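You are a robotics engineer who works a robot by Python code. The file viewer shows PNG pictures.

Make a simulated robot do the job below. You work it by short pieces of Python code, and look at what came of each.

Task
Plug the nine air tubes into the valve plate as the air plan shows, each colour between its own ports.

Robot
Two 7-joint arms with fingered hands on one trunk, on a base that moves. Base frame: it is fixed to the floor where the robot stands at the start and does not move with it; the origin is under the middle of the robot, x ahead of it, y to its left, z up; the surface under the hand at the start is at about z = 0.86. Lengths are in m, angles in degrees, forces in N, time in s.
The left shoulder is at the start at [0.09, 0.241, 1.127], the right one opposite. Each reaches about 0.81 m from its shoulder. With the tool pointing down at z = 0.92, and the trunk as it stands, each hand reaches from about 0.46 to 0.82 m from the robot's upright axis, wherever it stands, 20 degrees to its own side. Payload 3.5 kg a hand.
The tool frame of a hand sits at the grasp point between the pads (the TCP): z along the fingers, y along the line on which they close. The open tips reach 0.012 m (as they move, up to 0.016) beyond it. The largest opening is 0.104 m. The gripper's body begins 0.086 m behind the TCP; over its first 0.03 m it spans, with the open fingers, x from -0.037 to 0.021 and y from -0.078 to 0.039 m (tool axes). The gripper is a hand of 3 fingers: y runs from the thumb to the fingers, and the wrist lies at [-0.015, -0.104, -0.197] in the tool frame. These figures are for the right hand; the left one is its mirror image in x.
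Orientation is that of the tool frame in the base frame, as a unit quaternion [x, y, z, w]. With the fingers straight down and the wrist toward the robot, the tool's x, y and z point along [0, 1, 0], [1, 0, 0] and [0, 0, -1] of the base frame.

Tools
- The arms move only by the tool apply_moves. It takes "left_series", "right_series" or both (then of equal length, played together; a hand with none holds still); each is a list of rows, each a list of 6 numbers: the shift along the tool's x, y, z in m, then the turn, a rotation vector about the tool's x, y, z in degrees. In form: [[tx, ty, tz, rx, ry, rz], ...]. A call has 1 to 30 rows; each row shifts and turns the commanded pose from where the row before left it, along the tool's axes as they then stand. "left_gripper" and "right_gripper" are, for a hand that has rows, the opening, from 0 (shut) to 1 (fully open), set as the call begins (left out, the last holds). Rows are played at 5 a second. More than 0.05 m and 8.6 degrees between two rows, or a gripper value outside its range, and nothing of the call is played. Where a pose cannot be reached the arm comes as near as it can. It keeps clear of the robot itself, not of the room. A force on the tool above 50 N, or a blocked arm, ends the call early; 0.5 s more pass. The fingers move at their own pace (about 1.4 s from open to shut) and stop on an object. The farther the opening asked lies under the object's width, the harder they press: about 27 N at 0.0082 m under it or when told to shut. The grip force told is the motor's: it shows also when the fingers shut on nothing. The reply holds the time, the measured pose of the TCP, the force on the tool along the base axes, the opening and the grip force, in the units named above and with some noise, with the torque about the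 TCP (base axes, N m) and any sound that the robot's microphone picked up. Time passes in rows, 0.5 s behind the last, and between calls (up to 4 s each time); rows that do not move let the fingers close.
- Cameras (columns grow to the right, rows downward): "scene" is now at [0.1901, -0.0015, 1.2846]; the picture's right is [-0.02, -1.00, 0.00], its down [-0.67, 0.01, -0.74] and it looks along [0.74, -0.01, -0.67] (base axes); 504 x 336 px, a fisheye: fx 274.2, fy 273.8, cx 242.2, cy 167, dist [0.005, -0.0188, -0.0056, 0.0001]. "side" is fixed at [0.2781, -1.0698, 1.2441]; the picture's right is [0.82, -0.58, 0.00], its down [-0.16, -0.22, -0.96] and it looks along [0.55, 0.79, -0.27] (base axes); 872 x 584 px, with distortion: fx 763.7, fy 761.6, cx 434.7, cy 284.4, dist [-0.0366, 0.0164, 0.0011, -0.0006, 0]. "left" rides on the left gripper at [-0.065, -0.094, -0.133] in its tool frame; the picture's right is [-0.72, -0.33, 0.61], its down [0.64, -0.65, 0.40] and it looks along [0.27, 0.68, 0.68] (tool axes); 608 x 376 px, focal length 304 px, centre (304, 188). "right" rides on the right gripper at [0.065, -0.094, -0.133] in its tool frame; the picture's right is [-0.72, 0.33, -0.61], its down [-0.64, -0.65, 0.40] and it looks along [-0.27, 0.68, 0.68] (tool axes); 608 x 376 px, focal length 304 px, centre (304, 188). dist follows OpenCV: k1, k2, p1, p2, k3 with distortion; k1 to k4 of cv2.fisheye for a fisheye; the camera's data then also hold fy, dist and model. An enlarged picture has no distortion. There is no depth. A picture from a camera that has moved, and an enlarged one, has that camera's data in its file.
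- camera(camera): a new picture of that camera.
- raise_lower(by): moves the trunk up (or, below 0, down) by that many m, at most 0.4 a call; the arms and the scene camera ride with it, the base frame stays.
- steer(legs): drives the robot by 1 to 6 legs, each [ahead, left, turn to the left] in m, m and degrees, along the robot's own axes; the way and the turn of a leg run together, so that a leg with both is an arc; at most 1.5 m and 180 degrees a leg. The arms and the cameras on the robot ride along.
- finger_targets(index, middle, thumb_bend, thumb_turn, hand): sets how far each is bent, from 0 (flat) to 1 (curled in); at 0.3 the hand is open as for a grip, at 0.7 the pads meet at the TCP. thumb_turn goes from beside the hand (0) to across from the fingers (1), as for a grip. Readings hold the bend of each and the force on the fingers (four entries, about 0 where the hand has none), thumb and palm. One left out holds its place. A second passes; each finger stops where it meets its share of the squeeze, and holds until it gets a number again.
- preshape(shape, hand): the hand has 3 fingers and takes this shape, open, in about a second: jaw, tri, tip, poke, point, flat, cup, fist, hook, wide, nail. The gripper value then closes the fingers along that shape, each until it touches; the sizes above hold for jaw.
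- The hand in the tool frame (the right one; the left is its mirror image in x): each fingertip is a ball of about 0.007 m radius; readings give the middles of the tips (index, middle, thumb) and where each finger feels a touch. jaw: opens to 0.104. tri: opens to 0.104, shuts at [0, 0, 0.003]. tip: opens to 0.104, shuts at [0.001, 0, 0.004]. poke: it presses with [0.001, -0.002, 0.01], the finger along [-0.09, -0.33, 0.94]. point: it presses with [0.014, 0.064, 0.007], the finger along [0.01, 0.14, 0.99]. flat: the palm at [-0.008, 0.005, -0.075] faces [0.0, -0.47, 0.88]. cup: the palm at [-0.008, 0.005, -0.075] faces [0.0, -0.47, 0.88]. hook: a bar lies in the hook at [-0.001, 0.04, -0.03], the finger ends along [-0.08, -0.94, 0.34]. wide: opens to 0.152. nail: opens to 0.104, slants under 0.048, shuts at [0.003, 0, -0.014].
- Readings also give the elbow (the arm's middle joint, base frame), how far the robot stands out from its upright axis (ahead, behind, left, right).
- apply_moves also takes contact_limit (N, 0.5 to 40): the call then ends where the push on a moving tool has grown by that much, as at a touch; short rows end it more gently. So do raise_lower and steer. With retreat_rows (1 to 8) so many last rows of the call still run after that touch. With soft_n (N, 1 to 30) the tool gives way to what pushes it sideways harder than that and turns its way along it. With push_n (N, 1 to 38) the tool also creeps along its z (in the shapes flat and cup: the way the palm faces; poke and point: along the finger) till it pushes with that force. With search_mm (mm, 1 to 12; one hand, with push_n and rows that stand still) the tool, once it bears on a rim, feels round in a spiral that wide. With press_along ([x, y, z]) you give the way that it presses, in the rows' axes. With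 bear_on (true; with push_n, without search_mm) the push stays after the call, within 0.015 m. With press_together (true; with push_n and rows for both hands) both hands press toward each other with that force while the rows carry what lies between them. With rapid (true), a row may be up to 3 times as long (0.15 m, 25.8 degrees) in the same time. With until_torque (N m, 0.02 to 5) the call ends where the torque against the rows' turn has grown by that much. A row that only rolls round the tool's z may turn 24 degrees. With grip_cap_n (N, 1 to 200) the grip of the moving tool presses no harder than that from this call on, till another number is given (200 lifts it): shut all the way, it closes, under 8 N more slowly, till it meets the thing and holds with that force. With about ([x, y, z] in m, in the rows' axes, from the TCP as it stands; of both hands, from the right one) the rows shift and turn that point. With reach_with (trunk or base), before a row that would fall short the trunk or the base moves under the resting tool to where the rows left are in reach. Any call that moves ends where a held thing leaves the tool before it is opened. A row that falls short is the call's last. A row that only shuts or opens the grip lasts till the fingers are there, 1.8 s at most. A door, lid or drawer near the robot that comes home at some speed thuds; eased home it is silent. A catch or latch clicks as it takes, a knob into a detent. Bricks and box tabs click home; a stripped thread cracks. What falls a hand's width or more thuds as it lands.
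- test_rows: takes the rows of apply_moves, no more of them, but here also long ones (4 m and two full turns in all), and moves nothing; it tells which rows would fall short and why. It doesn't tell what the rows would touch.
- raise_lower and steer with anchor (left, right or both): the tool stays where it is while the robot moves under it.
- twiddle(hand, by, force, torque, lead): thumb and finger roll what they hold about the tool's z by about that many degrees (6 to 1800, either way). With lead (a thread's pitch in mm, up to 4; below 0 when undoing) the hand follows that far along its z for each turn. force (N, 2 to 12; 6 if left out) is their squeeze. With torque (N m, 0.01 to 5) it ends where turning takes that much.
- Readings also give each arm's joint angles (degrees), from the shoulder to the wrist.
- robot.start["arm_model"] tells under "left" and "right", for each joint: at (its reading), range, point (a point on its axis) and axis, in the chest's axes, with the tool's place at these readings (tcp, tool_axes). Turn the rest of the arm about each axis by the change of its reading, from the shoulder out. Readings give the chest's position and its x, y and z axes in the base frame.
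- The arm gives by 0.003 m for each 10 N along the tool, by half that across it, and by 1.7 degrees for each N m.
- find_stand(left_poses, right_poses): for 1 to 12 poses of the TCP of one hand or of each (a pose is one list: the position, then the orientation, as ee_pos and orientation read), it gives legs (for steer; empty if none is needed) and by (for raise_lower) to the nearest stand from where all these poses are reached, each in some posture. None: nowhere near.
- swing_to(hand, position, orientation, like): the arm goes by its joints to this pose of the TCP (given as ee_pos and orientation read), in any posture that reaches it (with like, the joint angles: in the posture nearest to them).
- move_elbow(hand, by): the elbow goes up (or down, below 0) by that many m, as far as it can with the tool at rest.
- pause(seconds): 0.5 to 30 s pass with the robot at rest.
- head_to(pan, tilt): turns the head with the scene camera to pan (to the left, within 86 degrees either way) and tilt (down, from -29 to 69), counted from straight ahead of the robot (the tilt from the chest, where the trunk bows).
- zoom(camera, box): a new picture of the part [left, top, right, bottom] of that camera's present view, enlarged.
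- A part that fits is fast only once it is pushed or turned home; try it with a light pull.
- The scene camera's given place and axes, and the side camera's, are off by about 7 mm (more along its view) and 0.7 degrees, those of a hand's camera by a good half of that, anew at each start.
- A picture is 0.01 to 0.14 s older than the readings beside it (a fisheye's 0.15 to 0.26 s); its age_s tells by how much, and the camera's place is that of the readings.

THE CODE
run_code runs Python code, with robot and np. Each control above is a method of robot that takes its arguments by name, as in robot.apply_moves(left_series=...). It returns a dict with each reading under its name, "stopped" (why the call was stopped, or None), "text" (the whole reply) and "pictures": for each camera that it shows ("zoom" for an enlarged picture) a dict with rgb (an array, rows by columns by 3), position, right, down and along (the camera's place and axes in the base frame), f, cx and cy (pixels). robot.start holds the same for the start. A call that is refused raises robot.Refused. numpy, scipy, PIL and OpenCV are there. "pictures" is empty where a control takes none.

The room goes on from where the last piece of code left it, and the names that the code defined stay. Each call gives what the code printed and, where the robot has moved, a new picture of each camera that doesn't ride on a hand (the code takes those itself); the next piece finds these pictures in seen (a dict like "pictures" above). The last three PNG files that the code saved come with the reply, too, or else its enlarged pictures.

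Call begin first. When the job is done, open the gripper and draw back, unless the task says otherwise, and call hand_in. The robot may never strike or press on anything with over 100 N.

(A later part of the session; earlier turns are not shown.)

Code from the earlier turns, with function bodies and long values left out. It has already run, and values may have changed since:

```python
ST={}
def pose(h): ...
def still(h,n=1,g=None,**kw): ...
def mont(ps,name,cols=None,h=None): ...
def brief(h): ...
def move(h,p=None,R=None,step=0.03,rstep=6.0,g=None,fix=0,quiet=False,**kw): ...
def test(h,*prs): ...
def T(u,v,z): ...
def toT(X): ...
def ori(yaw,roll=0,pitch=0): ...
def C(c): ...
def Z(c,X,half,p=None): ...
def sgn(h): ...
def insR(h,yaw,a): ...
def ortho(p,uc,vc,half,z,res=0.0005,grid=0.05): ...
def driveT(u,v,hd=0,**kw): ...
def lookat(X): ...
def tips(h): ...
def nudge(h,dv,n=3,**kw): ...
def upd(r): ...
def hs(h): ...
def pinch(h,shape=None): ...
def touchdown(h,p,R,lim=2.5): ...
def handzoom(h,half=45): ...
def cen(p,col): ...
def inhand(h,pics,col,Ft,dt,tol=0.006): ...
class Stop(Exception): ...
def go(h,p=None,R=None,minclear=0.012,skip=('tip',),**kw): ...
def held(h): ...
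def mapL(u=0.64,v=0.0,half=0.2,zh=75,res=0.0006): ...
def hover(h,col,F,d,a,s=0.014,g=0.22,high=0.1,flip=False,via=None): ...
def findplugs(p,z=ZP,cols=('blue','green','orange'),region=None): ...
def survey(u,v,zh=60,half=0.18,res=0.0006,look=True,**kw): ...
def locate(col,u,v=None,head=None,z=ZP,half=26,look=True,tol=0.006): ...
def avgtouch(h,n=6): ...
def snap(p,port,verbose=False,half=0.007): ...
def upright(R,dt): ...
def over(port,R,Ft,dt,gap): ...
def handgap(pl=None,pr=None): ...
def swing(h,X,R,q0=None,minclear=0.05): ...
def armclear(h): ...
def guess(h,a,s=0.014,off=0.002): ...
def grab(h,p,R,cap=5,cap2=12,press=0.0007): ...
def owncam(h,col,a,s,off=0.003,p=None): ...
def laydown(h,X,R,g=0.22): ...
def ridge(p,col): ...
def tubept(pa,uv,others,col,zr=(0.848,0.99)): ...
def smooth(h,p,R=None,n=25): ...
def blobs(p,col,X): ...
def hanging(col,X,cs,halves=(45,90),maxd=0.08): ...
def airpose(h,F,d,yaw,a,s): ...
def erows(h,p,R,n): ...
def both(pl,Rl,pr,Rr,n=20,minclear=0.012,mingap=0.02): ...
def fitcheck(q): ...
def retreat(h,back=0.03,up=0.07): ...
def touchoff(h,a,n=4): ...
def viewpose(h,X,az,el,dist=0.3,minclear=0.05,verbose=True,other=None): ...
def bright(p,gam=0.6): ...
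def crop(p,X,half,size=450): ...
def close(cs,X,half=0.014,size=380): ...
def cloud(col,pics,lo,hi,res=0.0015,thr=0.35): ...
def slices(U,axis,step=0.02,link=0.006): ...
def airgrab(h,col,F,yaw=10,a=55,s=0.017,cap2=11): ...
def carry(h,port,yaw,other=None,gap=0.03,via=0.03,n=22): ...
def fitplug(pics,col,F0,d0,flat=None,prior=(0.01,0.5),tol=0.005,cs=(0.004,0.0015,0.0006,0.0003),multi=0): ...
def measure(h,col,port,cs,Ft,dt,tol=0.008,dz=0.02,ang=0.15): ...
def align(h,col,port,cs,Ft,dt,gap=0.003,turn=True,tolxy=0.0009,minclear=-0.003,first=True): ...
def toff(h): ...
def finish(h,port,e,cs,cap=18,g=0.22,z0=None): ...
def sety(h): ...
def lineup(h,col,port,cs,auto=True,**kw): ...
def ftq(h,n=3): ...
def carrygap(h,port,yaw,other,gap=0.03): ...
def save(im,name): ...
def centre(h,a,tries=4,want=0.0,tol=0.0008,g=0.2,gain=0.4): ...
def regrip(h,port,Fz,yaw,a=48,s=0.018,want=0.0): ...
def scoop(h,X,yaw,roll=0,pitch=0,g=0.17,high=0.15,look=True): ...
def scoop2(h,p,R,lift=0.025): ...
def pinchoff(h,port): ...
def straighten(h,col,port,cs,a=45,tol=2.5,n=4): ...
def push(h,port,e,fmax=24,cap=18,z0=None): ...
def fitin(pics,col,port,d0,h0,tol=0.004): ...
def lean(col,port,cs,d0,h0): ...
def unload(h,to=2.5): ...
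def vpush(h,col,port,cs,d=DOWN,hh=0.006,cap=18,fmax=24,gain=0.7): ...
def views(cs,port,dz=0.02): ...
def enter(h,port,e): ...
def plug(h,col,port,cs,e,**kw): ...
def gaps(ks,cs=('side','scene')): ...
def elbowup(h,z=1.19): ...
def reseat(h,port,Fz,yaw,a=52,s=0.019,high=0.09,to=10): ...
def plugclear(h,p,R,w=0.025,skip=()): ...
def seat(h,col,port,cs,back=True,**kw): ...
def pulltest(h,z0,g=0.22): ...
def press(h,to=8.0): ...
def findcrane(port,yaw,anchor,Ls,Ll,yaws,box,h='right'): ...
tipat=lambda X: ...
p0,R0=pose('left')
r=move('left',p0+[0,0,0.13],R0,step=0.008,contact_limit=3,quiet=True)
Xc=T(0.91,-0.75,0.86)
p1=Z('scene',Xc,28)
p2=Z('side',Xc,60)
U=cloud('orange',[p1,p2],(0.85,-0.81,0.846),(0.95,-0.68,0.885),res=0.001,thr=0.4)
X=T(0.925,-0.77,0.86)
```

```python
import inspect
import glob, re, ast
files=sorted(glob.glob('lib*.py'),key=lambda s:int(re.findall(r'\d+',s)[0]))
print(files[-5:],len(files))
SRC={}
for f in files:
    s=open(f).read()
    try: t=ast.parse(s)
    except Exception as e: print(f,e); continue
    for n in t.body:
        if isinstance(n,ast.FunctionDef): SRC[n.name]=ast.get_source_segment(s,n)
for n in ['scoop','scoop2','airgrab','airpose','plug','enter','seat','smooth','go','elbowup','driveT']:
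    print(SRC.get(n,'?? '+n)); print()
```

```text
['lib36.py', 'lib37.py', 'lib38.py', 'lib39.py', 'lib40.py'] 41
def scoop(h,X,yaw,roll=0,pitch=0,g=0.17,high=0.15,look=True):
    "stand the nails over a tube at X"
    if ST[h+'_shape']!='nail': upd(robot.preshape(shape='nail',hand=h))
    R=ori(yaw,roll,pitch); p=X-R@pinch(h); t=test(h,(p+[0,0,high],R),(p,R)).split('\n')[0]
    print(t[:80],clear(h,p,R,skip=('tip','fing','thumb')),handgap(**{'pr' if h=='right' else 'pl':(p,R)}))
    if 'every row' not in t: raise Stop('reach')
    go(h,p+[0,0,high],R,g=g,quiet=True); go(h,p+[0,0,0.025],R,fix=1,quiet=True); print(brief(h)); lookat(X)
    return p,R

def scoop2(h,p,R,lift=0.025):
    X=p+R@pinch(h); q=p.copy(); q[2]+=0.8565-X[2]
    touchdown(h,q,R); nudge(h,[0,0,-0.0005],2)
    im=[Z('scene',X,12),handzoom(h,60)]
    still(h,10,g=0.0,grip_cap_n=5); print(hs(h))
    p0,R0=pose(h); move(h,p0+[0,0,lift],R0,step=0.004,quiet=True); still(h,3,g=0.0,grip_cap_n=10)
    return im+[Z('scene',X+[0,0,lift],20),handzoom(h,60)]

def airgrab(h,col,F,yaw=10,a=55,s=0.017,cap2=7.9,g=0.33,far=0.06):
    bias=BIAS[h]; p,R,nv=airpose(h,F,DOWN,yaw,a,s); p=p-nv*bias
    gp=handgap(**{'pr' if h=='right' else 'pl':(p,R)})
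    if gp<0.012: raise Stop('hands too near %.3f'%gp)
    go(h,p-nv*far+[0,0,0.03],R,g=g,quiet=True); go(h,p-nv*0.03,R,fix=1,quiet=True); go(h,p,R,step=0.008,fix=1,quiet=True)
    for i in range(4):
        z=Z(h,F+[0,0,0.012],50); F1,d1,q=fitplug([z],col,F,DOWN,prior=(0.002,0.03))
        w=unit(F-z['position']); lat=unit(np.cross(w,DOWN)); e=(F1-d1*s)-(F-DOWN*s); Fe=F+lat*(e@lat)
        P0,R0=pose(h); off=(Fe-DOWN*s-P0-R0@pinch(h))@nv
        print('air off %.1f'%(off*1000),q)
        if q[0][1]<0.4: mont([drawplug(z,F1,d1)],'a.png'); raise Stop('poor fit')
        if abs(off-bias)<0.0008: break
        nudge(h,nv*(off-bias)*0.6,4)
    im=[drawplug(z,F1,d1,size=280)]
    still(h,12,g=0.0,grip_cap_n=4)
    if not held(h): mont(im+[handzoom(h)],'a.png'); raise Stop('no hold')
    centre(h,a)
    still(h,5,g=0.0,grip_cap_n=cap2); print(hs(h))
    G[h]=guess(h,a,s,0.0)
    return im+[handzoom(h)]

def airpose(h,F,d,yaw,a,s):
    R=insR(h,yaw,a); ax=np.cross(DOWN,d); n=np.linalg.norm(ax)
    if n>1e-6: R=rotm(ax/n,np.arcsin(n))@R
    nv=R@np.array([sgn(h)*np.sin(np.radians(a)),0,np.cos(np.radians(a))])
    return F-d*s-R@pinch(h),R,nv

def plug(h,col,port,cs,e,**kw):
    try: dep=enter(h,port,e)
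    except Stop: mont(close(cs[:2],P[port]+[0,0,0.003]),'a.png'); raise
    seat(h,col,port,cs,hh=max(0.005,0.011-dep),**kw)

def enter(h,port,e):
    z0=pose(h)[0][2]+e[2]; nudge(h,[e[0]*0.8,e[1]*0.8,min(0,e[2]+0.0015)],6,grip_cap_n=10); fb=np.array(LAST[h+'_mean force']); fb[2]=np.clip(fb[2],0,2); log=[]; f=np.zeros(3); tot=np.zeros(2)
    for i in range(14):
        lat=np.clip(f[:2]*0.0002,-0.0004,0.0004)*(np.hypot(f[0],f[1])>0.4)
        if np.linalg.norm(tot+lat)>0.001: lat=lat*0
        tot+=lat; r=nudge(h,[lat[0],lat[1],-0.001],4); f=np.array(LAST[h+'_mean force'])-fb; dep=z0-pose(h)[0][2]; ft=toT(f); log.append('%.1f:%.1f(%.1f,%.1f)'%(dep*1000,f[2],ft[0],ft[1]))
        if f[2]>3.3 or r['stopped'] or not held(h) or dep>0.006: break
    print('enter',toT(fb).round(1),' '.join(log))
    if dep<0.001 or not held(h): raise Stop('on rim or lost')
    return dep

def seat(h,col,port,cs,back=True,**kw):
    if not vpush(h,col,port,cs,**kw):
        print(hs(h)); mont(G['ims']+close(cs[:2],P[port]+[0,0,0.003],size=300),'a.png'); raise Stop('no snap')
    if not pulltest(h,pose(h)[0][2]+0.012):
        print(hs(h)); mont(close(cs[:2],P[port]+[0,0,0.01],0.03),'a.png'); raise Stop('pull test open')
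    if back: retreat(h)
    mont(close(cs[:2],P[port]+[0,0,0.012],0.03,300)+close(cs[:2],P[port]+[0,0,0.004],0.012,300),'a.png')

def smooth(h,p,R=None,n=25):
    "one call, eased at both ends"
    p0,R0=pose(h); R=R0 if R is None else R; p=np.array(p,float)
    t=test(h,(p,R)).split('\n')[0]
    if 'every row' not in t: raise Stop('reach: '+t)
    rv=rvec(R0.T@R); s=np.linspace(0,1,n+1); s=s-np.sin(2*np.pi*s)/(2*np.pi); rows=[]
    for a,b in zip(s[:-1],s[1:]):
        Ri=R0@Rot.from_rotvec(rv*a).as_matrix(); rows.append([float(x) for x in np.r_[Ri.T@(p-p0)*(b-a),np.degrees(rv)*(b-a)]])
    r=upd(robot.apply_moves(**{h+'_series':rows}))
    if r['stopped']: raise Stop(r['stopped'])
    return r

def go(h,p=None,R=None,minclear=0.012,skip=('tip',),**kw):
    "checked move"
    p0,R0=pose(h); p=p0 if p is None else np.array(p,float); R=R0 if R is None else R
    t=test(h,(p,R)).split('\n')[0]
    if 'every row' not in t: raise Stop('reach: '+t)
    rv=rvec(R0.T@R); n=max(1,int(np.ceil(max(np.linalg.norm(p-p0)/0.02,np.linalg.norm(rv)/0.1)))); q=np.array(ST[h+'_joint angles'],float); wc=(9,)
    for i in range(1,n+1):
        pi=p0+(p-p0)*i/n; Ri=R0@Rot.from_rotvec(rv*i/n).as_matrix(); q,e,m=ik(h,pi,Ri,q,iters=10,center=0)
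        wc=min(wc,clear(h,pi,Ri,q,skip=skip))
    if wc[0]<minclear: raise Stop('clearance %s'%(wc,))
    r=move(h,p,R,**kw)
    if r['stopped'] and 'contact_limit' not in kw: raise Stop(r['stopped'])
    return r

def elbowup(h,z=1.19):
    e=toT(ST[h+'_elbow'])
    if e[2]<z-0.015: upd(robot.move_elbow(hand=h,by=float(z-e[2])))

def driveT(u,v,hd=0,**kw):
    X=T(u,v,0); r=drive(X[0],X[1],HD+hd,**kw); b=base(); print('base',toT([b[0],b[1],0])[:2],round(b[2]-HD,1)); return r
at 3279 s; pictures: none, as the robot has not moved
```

```python
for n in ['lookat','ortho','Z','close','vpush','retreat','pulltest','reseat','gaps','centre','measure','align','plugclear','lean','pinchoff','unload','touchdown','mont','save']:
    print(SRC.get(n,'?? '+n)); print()
print(brief('left'),brief('right'))
```

```text
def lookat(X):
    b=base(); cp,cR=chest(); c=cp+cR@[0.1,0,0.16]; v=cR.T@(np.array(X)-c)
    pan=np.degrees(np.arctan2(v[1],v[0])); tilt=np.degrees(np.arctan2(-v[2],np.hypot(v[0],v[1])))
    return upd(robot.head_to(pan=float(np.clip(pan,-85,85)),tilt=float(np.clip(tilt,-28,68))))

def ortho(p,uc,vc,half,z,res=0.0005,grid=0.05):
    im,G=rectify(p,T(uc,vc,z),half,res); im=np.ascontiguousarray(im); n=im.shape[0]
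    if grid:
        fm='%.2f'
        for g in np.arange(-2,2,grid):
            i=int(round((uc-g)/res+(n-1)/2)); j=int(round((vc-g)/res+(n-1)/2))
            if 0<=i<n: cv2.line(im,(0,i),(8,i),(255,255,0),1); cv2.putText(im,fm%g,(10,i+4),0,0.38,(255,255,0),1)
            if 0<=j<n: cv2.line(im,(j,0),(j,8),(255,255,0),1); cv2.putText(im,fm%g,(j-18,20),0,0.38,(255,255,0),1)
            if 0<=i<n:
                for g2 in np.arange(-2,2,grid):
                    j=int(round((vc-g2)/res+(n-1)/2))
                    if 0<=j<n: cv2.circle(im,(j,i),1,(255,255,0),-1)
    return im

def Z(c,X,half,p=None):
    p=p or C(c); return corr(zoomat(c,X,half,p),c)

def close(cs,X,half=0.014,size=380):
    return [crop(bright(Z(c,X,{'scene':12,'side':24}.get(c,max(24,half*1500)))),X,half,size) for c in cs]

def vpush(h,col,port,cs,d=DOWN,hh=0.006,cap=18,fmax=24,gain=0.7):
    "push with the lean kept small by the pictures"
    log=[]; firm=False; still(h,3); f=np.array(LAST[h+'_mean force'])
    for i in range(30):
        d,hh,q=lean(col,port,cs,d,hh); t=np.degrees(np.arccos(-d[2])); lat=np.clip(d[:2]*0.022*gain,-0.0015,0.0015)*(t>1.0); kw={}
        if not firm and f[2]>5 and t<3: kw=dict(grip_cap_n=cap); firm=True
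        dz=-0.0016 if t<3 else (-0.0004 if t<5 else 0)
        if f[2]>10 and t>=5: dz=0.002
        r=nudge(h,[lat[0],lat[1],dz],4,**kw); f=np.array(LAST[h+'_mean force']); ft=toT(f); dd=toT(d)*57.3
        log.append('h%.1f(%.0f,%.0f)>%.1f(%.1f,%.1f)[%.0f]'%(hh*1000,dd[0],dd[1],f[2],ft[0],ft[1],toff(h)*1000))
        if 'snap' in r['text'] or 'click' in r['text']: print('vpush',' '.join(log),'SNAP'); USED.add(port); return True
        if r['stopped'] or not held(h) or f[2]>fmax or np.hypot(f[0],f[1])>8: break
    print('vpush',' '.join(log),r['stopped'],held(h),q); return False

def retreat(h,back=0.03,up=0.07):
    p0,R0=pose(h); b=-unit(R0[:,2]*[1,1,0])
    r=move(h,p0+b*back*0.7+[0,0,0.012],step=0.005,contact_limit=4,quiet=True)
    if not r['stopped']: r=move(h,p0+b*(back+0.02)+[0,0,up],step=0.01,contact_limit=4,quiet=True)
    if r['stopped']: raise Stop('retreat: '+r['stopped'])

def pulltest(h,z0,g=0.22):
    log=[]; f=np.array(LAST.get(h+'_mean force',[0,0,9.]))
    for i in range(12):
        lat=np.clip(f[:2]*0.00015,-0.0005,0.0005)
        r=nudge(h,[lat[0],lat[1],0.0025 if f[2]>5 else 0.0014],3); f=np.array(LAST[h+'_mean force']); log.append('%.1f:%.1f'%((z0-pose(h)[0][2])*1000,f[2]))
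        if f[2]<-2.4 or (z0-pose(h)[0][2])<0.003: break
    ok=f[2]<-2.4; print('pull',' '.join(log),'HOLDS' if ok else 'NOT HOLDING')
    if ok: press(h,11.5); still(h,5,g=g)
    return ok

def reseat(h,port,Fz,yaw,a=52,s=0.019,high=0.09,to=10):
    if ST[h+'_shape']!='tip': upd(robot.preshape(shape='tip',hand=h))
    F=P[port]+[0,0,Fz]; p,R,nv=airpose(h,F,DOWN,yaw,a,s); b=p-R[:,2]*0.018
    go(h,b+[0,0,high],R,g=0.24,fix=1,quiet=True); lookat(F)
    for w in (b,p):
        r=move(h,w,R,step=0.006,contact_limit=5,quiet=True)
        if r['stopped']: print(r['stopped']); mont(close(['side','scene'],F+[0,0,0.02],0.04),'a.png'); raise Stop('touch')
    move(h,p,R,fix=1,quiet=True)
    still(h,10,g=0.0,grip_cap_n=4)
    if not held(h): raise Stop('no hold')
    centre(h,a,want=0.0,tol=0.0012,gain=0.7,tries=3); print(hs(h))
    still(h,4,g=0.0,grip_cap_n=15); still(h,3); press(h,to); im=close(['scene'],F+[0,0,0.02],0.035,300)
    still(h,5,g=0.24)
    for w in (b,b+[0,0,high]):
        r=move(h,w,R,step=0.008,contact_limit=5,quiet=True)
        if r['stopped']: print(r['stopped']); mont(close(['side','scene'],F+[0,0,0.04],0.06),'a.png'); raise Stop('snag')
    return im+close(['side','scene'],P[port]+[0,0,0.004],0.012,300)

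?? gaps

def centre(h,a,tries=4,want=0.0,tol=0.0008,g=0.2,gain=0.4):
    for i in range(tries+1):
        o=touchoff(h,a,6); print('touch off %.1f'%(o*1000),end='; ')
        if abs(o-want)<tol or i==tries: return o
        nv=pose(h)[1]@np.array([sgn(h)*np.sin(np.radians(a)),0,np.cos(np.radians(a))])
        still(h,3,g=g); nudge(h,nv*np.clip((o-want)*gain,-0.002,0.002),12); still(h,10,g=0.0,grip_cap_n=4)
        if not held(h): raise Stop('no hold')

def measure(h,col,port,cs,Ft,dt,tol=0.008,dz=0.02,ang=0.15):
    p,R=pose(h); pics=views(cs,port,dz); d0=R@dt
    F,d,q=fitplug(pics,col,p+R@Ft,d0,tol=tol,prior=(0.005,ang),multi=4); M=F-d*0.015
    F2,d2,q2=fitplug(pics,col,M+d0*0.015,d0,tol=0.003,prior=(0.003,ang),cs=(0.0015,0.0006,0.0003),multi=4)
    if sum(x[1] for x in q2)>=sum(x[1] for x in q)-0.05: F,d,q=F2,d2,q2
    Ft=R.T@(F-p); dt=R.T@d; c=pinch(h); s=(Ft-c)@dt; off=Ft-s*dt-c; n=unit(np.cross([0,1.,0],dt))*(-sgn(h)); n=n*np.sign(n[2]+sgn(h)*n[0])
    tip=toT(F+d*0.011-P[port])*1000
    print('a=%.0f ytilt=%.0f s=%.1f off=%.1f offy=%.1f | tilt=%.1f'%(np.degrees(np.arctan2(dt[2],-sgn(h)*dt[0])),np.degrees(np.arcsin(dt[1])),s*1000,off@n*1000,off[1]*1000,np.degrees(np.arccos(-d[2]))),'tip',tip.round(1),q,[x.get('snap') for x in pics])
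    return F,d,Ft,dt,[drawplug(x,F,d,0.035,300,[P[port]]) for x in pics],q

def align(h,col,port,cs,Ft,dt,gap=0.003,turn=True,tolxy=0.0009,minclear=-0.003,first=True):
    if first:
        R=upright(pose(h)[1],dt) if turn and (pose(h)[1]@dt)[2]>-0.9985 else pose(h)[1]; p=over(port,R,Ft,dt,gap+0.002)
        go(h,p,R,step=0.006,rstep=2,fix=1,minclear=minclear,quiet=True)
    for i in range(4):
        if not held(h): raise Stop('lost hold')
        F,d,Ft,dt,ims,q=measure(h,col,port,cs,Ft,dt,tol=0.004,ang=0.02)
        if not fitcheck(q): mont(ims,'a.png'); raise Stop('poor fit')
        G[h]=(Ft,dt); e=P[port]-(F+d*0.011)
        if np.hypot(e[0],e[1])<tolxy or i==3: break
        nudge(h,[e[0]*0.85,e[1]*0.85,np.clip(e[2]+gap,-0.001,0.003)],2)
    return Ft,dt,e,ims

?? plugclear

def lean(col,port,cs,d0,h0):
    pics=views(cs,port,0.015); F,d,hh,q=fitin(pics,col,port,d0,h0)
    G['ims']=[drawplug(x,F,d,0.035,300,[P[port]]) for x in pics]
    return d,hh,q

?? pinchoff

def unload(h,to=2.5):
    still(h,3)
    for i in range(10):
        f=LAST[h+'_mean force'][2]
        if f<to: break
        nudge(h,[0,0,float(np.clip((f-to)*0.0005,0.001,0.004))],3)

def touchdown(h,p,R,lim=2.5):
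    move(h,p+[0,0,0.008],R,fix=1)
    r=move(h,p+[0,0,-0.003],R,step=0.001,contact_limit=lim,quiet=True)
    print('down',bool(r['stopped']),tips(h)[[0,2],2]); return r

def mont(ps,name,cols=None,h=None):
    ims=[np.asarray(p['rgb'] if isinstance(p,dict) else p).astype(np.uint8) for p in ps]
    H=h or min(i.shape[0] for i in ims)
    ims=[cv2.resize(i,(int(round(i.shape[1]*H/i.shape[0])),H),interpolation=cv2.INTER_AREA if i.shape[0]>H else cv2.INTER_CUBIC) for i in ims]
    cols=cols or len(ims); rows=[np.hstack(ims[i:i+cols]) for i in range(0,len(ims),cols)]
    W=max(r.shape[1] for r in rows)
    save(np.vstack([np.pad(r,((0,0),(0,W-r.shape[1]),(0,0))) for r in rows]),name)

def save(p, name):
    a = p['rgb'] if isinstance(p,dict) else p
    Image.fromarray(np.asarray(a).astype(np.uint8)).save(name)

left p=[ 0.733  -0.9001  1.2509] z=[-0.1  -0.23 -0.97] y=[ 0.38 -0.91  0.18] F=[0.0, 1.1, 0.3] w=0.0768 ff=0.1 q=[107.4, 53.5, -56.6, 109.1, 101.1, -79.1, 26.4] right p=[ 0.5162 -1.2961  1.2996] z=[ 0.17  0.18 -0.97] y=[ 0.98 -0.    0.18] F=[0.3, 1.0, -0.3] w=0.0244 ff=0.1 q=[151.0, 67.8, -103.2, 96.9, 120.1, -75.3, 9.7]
at 3279 s; pictures: none, as the robot has not moved
```

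```python
X=T(0.9,-0.72,0.856); lookat(X)
z=Z('scene',X,45)
im=ortho(z,0.90,-0.72,0.16,0.856,res=0.0004)
save(im,'a.png'); save(C('side'),'b.png')
```

```text
at 3280 s; pictures: scene, side, a.png, b.png
```

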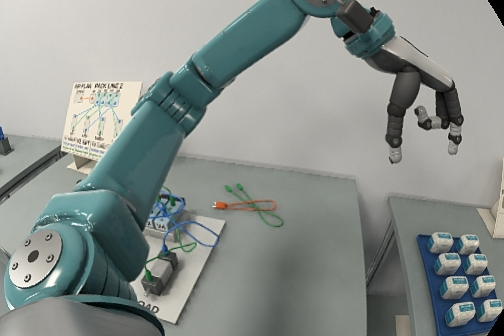

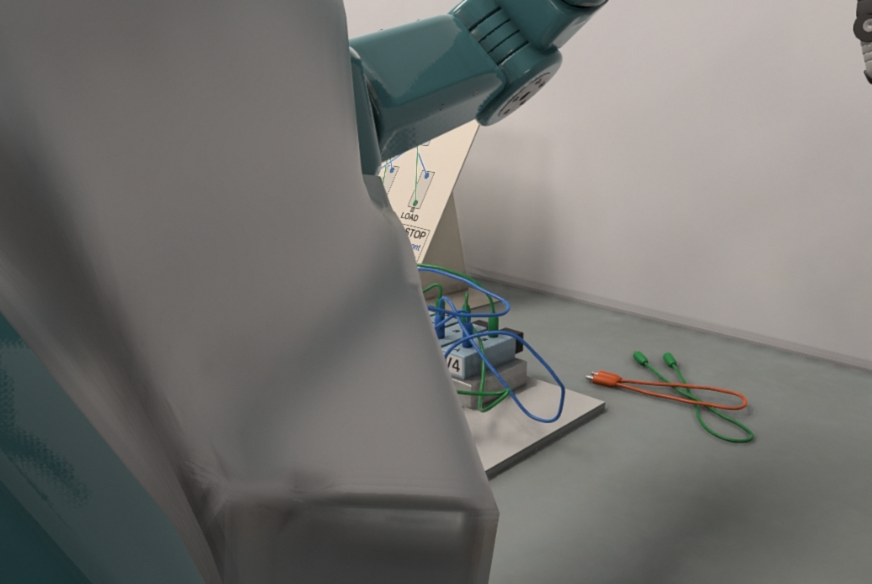

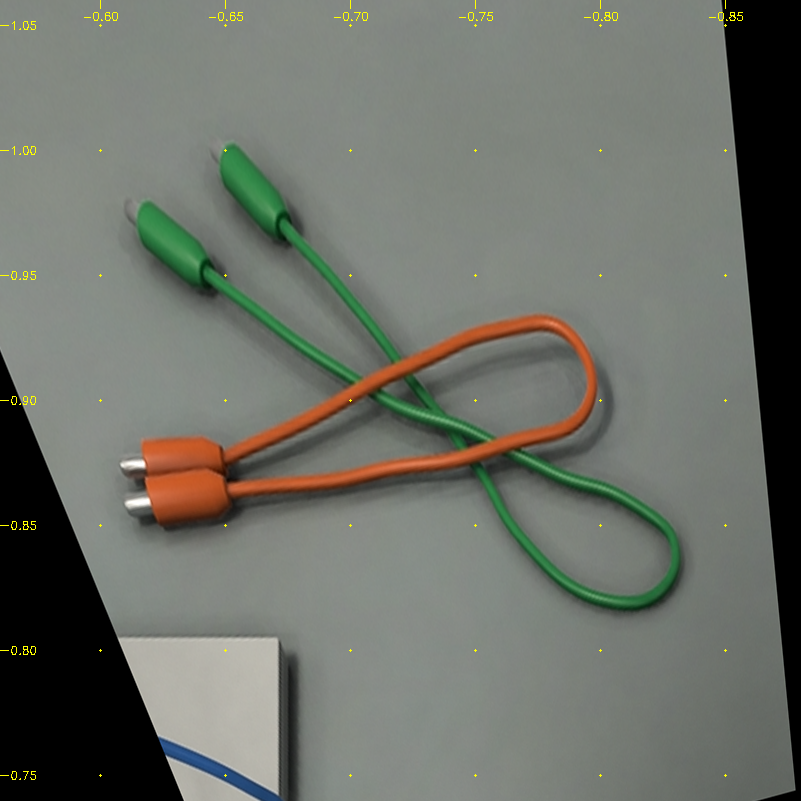

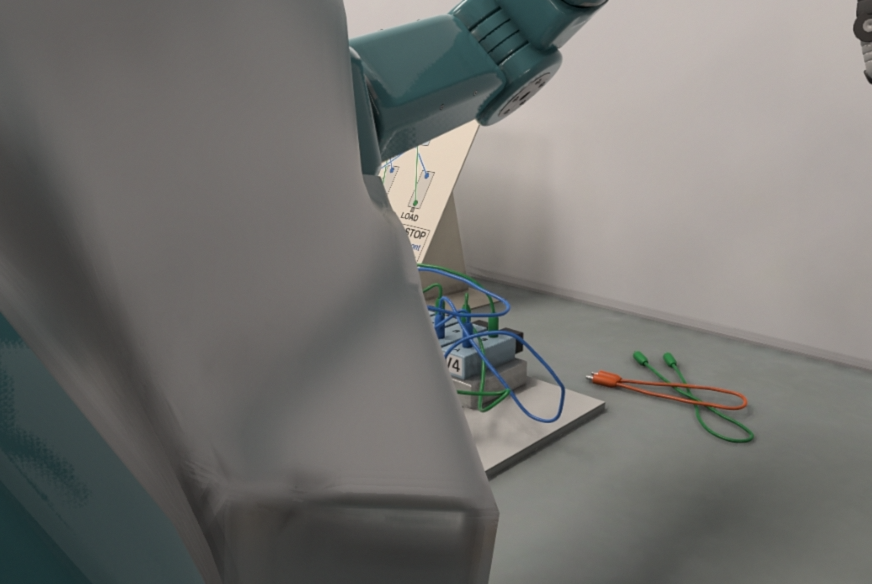

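```python
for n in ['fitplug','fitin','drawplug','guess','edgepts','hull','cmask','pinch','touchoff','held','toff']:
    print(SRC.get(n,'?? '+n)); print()
p,R=scoop('left',T(0.9215,-0.772,0.858),5,g=0.2,high=0.1)
X=T(0.9215,-0.772,0.862)
mont([Z('scene',X,16),handzoom('left',60),Z('side',X,40)],'a.png',h=380)
```

```text
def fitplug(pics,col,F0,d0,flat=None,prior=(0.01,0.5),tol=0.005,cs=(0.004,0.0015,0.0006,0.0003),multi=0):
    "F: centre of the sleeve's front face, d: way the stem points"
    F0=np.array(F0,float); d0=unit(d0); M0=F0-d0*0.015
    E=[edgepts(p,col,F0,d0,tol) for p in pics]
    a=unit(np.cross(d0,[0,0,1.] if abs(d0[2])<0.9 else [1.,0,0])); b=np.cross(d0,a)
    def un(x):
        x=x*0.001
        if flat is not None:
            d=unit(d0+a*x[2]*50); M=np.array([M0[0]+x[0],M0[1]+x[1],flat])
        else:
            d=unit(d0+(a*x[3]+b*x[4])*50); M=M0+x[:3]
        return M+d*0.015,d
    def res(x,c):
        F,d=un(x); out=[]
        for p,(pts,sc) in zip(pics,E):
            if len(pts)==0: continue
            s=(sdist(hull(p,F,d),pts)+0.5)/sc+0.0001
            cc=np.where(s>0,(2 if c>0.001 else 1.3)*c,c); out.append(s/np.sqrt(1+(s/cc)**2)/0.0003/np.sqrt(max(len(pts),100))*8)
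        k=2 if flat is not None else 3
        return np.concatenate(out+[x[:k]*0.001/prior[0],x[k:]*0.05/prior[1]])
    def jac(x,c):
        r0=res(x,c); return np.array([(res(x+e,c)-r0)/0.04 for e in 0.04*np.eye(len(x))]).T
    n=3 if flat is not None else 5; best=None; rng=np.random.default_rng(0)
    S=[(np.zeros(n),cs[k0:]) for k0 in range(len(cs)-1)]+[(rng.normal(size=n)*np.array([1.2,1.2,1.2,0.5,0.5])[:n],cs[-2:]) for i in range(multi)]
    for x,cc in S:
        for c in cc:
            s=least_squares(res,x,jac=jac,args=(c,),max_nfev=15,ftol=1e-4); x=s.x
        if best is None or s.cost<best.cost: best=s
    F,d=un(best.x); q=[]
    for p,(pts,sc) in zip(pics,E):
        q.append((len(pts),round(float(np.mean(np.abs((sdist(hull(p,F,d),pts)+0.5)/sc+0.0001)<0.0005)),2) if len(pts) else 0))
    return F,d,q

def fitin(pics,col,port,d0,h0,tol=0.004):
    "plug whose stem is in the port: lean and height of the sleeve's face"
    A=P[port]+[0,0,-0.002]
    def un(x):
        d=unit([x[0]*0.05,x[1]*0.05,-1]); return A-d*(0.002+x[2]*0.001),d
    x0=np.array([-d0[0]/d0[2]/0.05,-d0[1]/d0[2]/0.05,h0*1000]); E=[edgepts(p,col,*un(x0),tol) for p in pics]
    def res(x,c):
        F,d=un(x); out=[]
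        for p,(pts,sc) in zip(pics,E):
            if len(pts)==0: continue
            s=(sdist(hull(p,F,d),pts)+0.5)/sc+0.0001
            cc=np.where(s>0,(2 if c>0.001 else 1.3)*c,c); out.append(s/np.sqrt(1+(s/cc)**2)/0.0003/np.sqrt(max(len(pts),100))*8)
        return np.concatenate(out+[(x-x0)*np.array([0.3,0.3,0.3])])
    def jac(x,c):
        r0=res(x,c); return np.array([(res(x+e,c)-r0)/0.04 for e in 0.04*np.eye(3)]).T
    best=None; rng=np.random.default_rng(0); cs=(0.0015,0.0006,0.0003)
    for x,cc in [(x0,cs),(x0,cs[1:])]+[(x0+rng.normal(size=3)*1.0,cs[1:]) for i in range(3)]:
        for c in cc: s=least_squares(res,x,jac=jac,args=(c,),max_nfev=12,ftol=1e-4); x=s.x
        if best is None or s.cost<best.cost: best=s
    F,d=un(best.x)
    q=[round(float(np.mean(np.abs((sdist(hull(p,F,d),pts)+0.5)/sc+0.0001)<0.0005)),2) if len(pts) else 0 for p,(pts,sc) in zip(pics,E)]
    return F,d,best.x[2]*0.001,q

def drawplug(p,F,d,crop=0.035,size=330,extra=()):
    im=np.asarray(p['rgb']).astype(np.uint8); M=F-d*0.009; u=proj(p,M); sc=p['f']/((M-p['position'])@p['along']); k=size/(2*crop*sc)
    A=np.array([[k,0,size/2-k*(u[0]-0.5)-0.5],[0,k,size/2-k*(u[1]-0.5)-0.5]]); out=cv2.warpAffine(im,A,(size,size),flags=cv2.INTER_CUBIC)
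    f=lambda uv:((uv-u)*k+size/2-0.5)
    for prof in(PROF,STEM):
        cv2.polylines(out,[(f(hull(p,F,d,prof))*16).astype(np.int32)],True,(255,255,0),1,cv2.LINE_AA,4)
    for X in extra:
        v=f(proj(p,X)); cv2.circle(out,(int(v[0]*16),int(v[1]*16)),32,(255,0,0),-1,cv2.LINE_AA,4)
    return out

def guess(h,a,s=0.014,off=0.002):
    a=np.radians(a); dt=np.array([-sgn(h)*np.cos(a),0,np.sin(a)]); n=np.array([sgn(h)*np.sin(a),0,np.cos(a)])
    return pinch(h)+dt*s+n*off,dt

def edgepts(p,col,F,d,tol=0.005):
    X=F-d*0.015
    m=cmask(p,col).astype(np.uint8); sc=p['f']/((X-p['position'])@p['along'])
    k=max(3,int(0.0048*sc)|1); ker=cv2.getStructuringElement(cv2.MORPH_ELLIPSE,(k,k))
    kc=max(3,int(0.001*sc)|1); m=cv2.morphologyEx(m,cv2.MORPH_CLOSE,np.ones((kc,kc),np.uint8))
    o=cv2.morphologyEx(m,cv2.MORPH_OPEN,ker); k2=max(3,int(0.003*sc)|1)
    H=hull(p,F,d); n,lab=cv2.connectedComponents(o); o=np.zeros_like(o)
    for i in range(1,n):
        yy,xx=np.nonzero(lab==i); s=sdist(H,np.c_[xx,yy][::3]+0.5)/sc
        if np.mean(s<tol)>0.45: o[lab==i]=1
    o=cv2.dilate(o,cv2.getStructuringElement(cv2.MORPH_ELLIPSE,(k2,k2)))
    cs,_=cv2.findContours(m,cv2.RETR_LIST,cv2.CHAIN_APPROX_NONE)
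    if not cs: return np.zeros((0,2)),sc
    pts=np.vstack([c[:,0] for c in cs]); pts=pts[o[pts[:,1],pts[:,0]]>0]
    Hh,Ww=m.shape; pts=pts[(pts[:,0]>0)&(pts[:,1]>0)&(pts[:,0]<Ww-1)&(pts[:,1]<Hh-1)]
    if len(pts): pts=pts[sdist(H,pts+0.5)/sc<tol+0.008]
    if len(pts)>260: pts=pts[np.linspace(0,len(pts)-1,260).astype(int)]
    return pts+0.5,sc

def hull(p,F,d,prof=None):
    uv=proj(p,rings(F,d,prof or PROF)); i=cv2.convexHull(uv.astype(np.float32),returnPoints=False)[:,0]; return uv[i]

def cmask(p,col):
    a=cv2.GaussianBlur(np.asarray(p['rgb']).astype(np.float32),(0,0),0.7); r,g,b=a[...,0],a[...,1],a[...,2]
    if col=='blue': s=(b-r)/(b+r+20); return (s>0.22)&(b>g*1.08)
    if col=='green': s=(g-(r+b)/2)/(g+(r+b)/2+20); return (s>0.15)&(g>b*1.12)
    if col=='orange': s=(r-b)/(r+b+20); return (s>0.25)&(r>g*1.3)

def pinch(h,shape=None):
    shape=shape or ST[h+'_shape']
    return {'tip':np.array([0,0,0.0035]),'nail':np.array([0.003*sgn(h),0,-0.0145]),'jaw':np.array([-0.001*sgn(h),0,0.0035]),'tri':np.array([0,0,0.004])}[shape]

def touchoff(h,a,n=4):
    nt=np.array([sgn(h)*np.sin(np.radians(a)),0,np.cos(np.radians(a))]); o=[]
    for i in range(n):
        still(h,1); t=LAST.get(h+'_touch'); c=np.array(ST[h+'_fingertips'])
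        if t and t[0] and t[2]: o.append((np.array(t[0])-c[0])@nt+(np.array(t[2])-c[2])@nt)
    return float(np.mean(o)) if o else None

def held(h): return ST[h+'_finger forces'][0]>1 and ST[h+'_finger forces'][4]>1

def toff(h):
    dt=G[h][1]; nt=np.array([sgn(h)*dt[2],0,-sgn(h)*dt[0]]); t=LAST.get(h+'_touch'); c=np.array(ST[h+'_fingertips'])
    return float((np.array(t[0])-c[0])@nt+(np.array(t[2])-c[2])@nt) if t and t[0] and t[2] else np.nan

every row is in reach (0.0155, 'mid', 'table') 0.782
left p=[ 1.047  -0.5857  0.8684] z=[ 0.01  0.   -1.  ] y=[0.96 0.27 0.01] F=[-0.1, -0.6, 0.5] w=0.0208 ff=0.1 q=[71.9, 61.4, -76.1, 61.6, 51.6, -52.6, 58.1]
at 3287 s; pictures: scene, side, a.png
```

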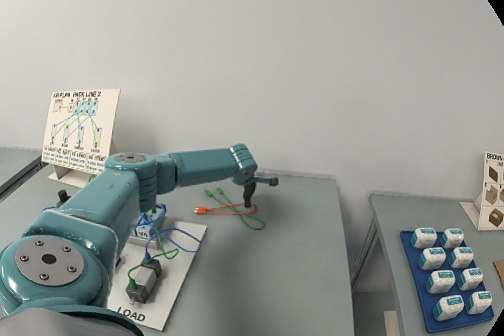

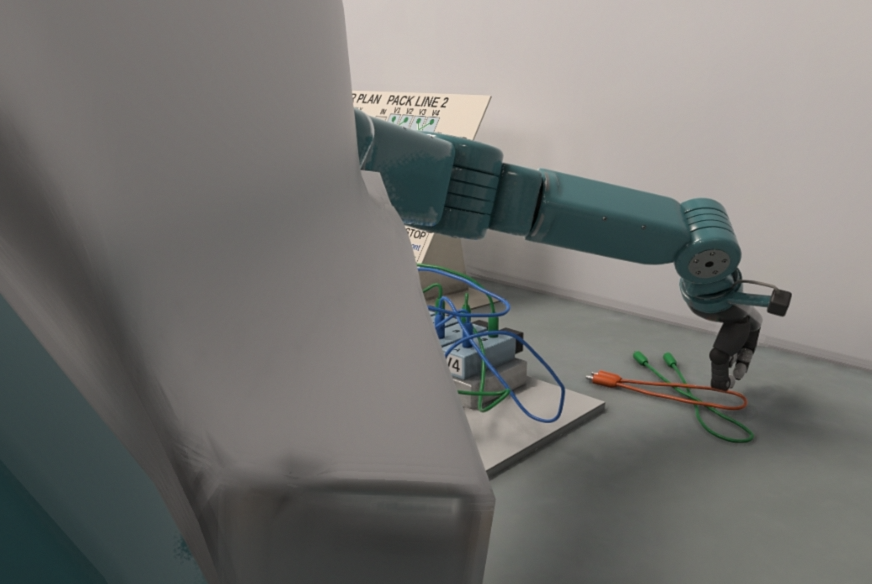

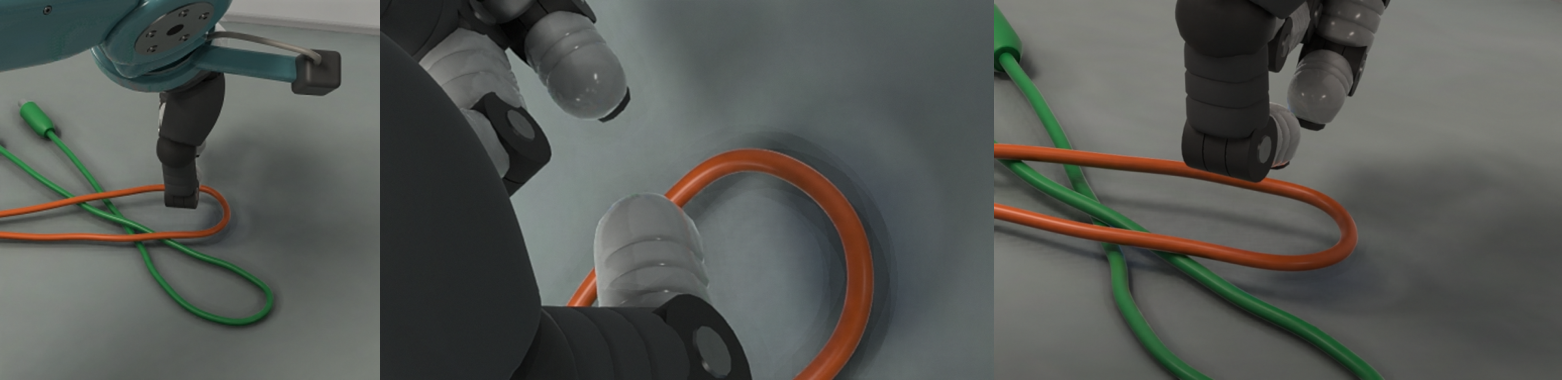

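```python
mont(scoop2('left',p,R),'a.png',h=380)
print(brief('left'))
```

```text
down True [0.859  0.8585]
t=3295.4 w=0.0 ff=5.0 F=[-0.24, -0.11, 1.3] ffs=[0.1, 0.0, 0.0] tips=[-0.004, 0.0046, -0.013],[-0.0017, -0.0056, -0.0142] touch=None
left p=[ 1.0471 -0.5815  0.8684] z=[ 0.  0. -1.] y=[0.96 0.28 0.  ] F=[-1.1, 0.2, -0.1] w=0.0 ff=10.4 q=[71.1, 61.4, -74.9, 61.4, 51.3, -52.8, 57.9]
at 3298 s; pictures: scene, side, a.png
```

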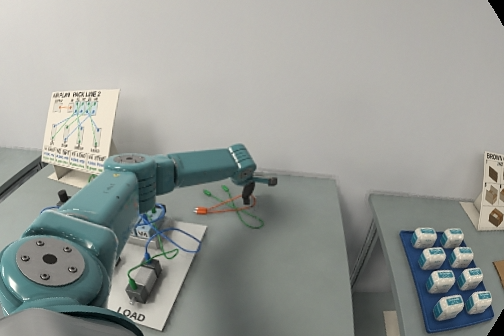

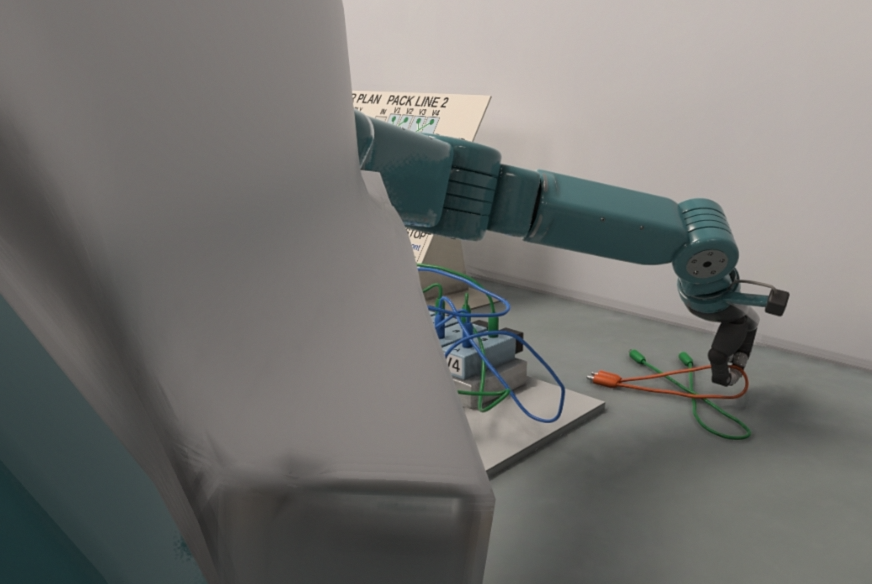

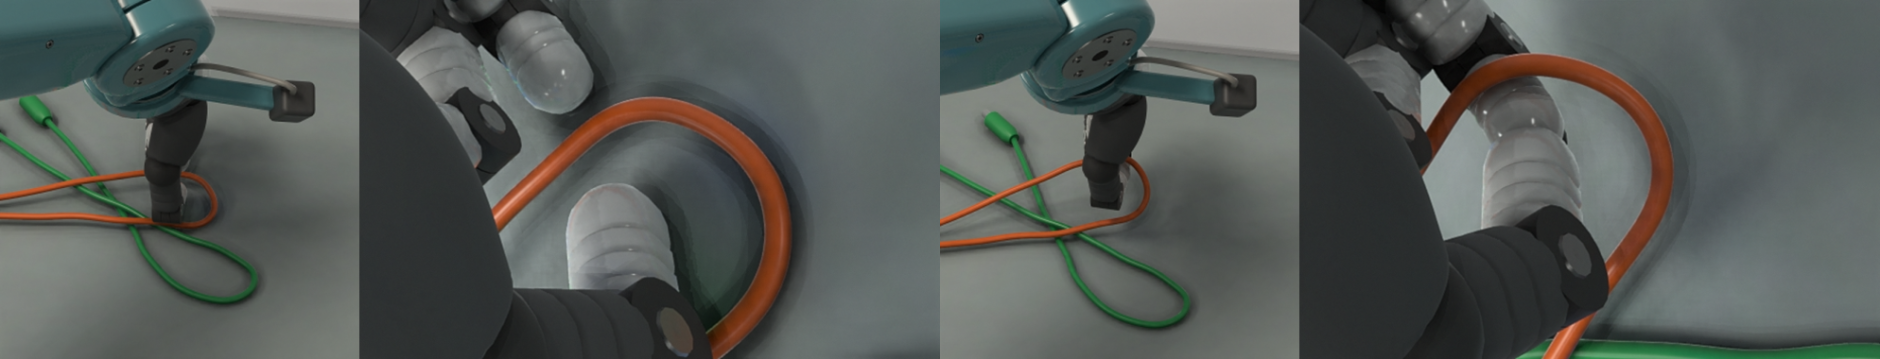

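```python
p0,R0=pose('left')
smooth('left',T(0.89,-0.72,0.96),R0,n=20)
im=[Z('side',T(0.88,-0.68,0.92),110)]
smooth('left',T(0.85,-0.70,1.12),R0,n=28)
lookat(T(0.86,-0.7,0.98))
im+=[Z('side',T(0.86,-0.69,0.98),130),Z('scene',T(0.86,-0.69,0.98),70)]
mont(im,'a.png',h=420); print(brief('left'))
```

```text
left p=[ 0.9667 -0.529   1.1198] z=[ 0.  0. -1.] y=[0.96 0.27 0.  ] F=[0.4, 0.9, -0.1] w=0.0 ff=10.2 q=[88.7, 81.3, -57.3, 89.0, 60.0, -88.7, 45.4]
at 3312 s; pictures: scene, side, a.png
```

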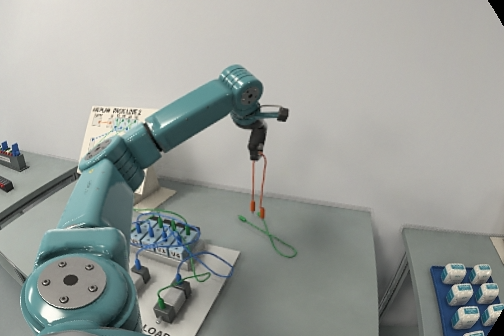

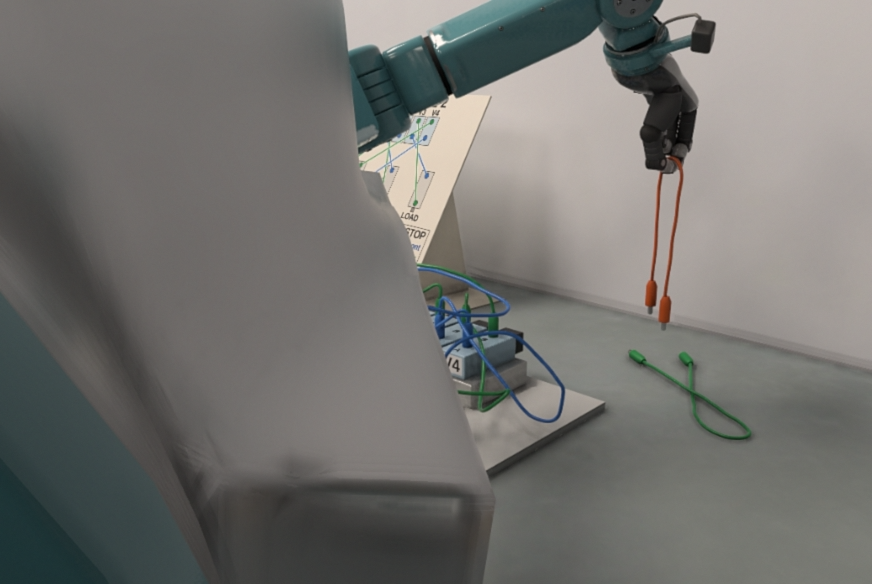

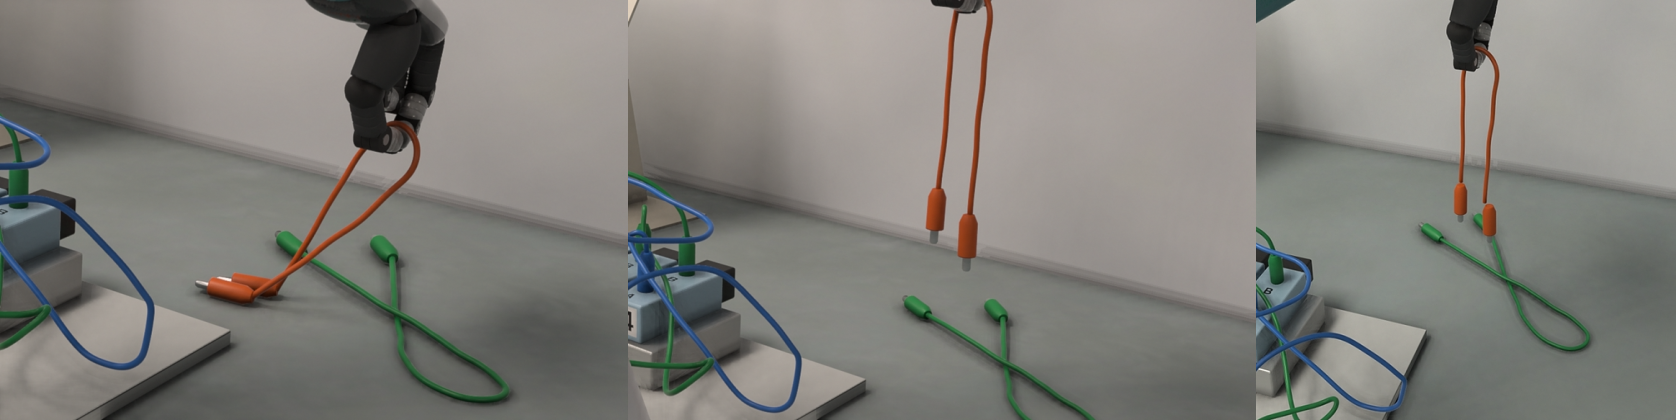

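```python
smooth('left',T(0.74,-0.85,1.27),ori(-20,-5,0),n=25)
smooth('left',T(0.60,-1.10,1.33),ori(-45,-15,0),n=25)
print(brief('left'))
driveT(0.10,-0.42)
print(toT(pose('left')[0]),toT(pose('right')[0]))
lookat(T(0.72,-0.33,0.95))
X=T(0.73,-0.31,0.93)
mont([Z('scene',X,45),Z('side',X,110)],'a.png',h=620)
```

```text
left p=[ 0.7948 -0.9674  1.3316] z=[-0.15 -0.22 -0.96] y=[ 0.83 -0.56 -0.  ] F=[0.3, -0.3, -0.9] w=0.0 ff=9.8 q=[117.4, 27.5, -56.8, 76.7, 80.5, -99.8, 48.8]
base [ 0.1088 -0.4145] -1.0
[ 0.6478 -0.2984  1.3302] [ 0.5528 -0.7167  1.3014]
at 3334 s; pictures: scene, side, a.png
```

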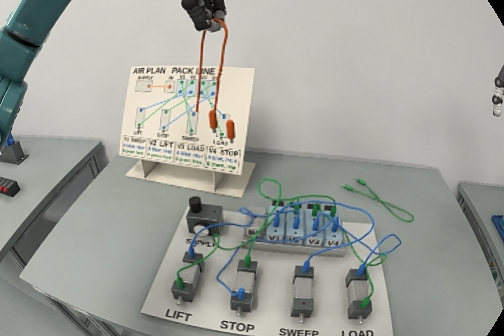

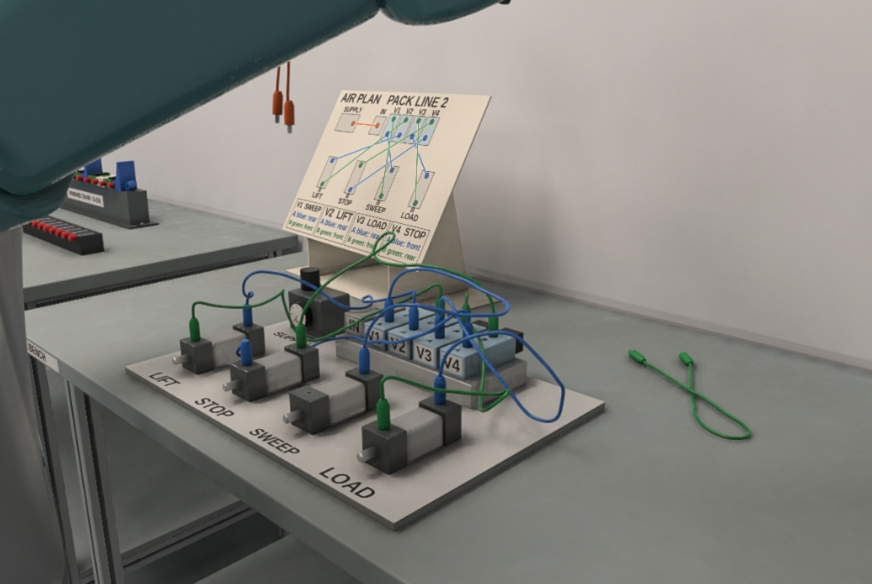

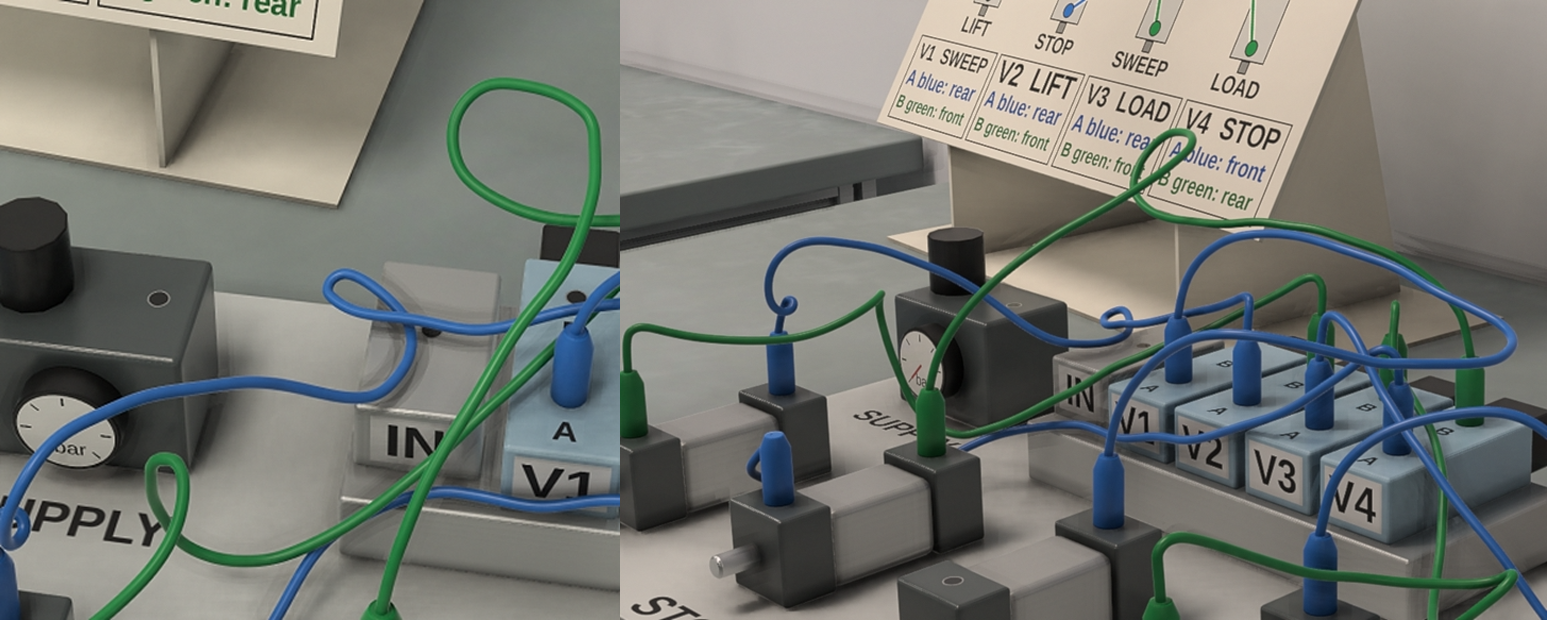

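```python
smooth('left',T(0.66,-0.33,1.33),ori(-6,-28,0),n=20)
go('right',T(0.64,-0.52,1.20),insR('right',25,50),g=0.33,quiet=True)
elbowup('right',1.22)
upd(robot.pause(seconds=15))
X=T(0.66,-0.35,1.16); lookat(X)
mont([Z('scene',X,50),Z('right',X,120),Z('side',X,90)],'a.png',h=450)
print(toT(pose('left')[0]),toT(ST['right_elbow']))
```

```text
[ 0.6595 -0.3301  1.3284] [ 0.3756 -0.852   1.2987]
at 3363 s; pictures: scene, side, a.png
```

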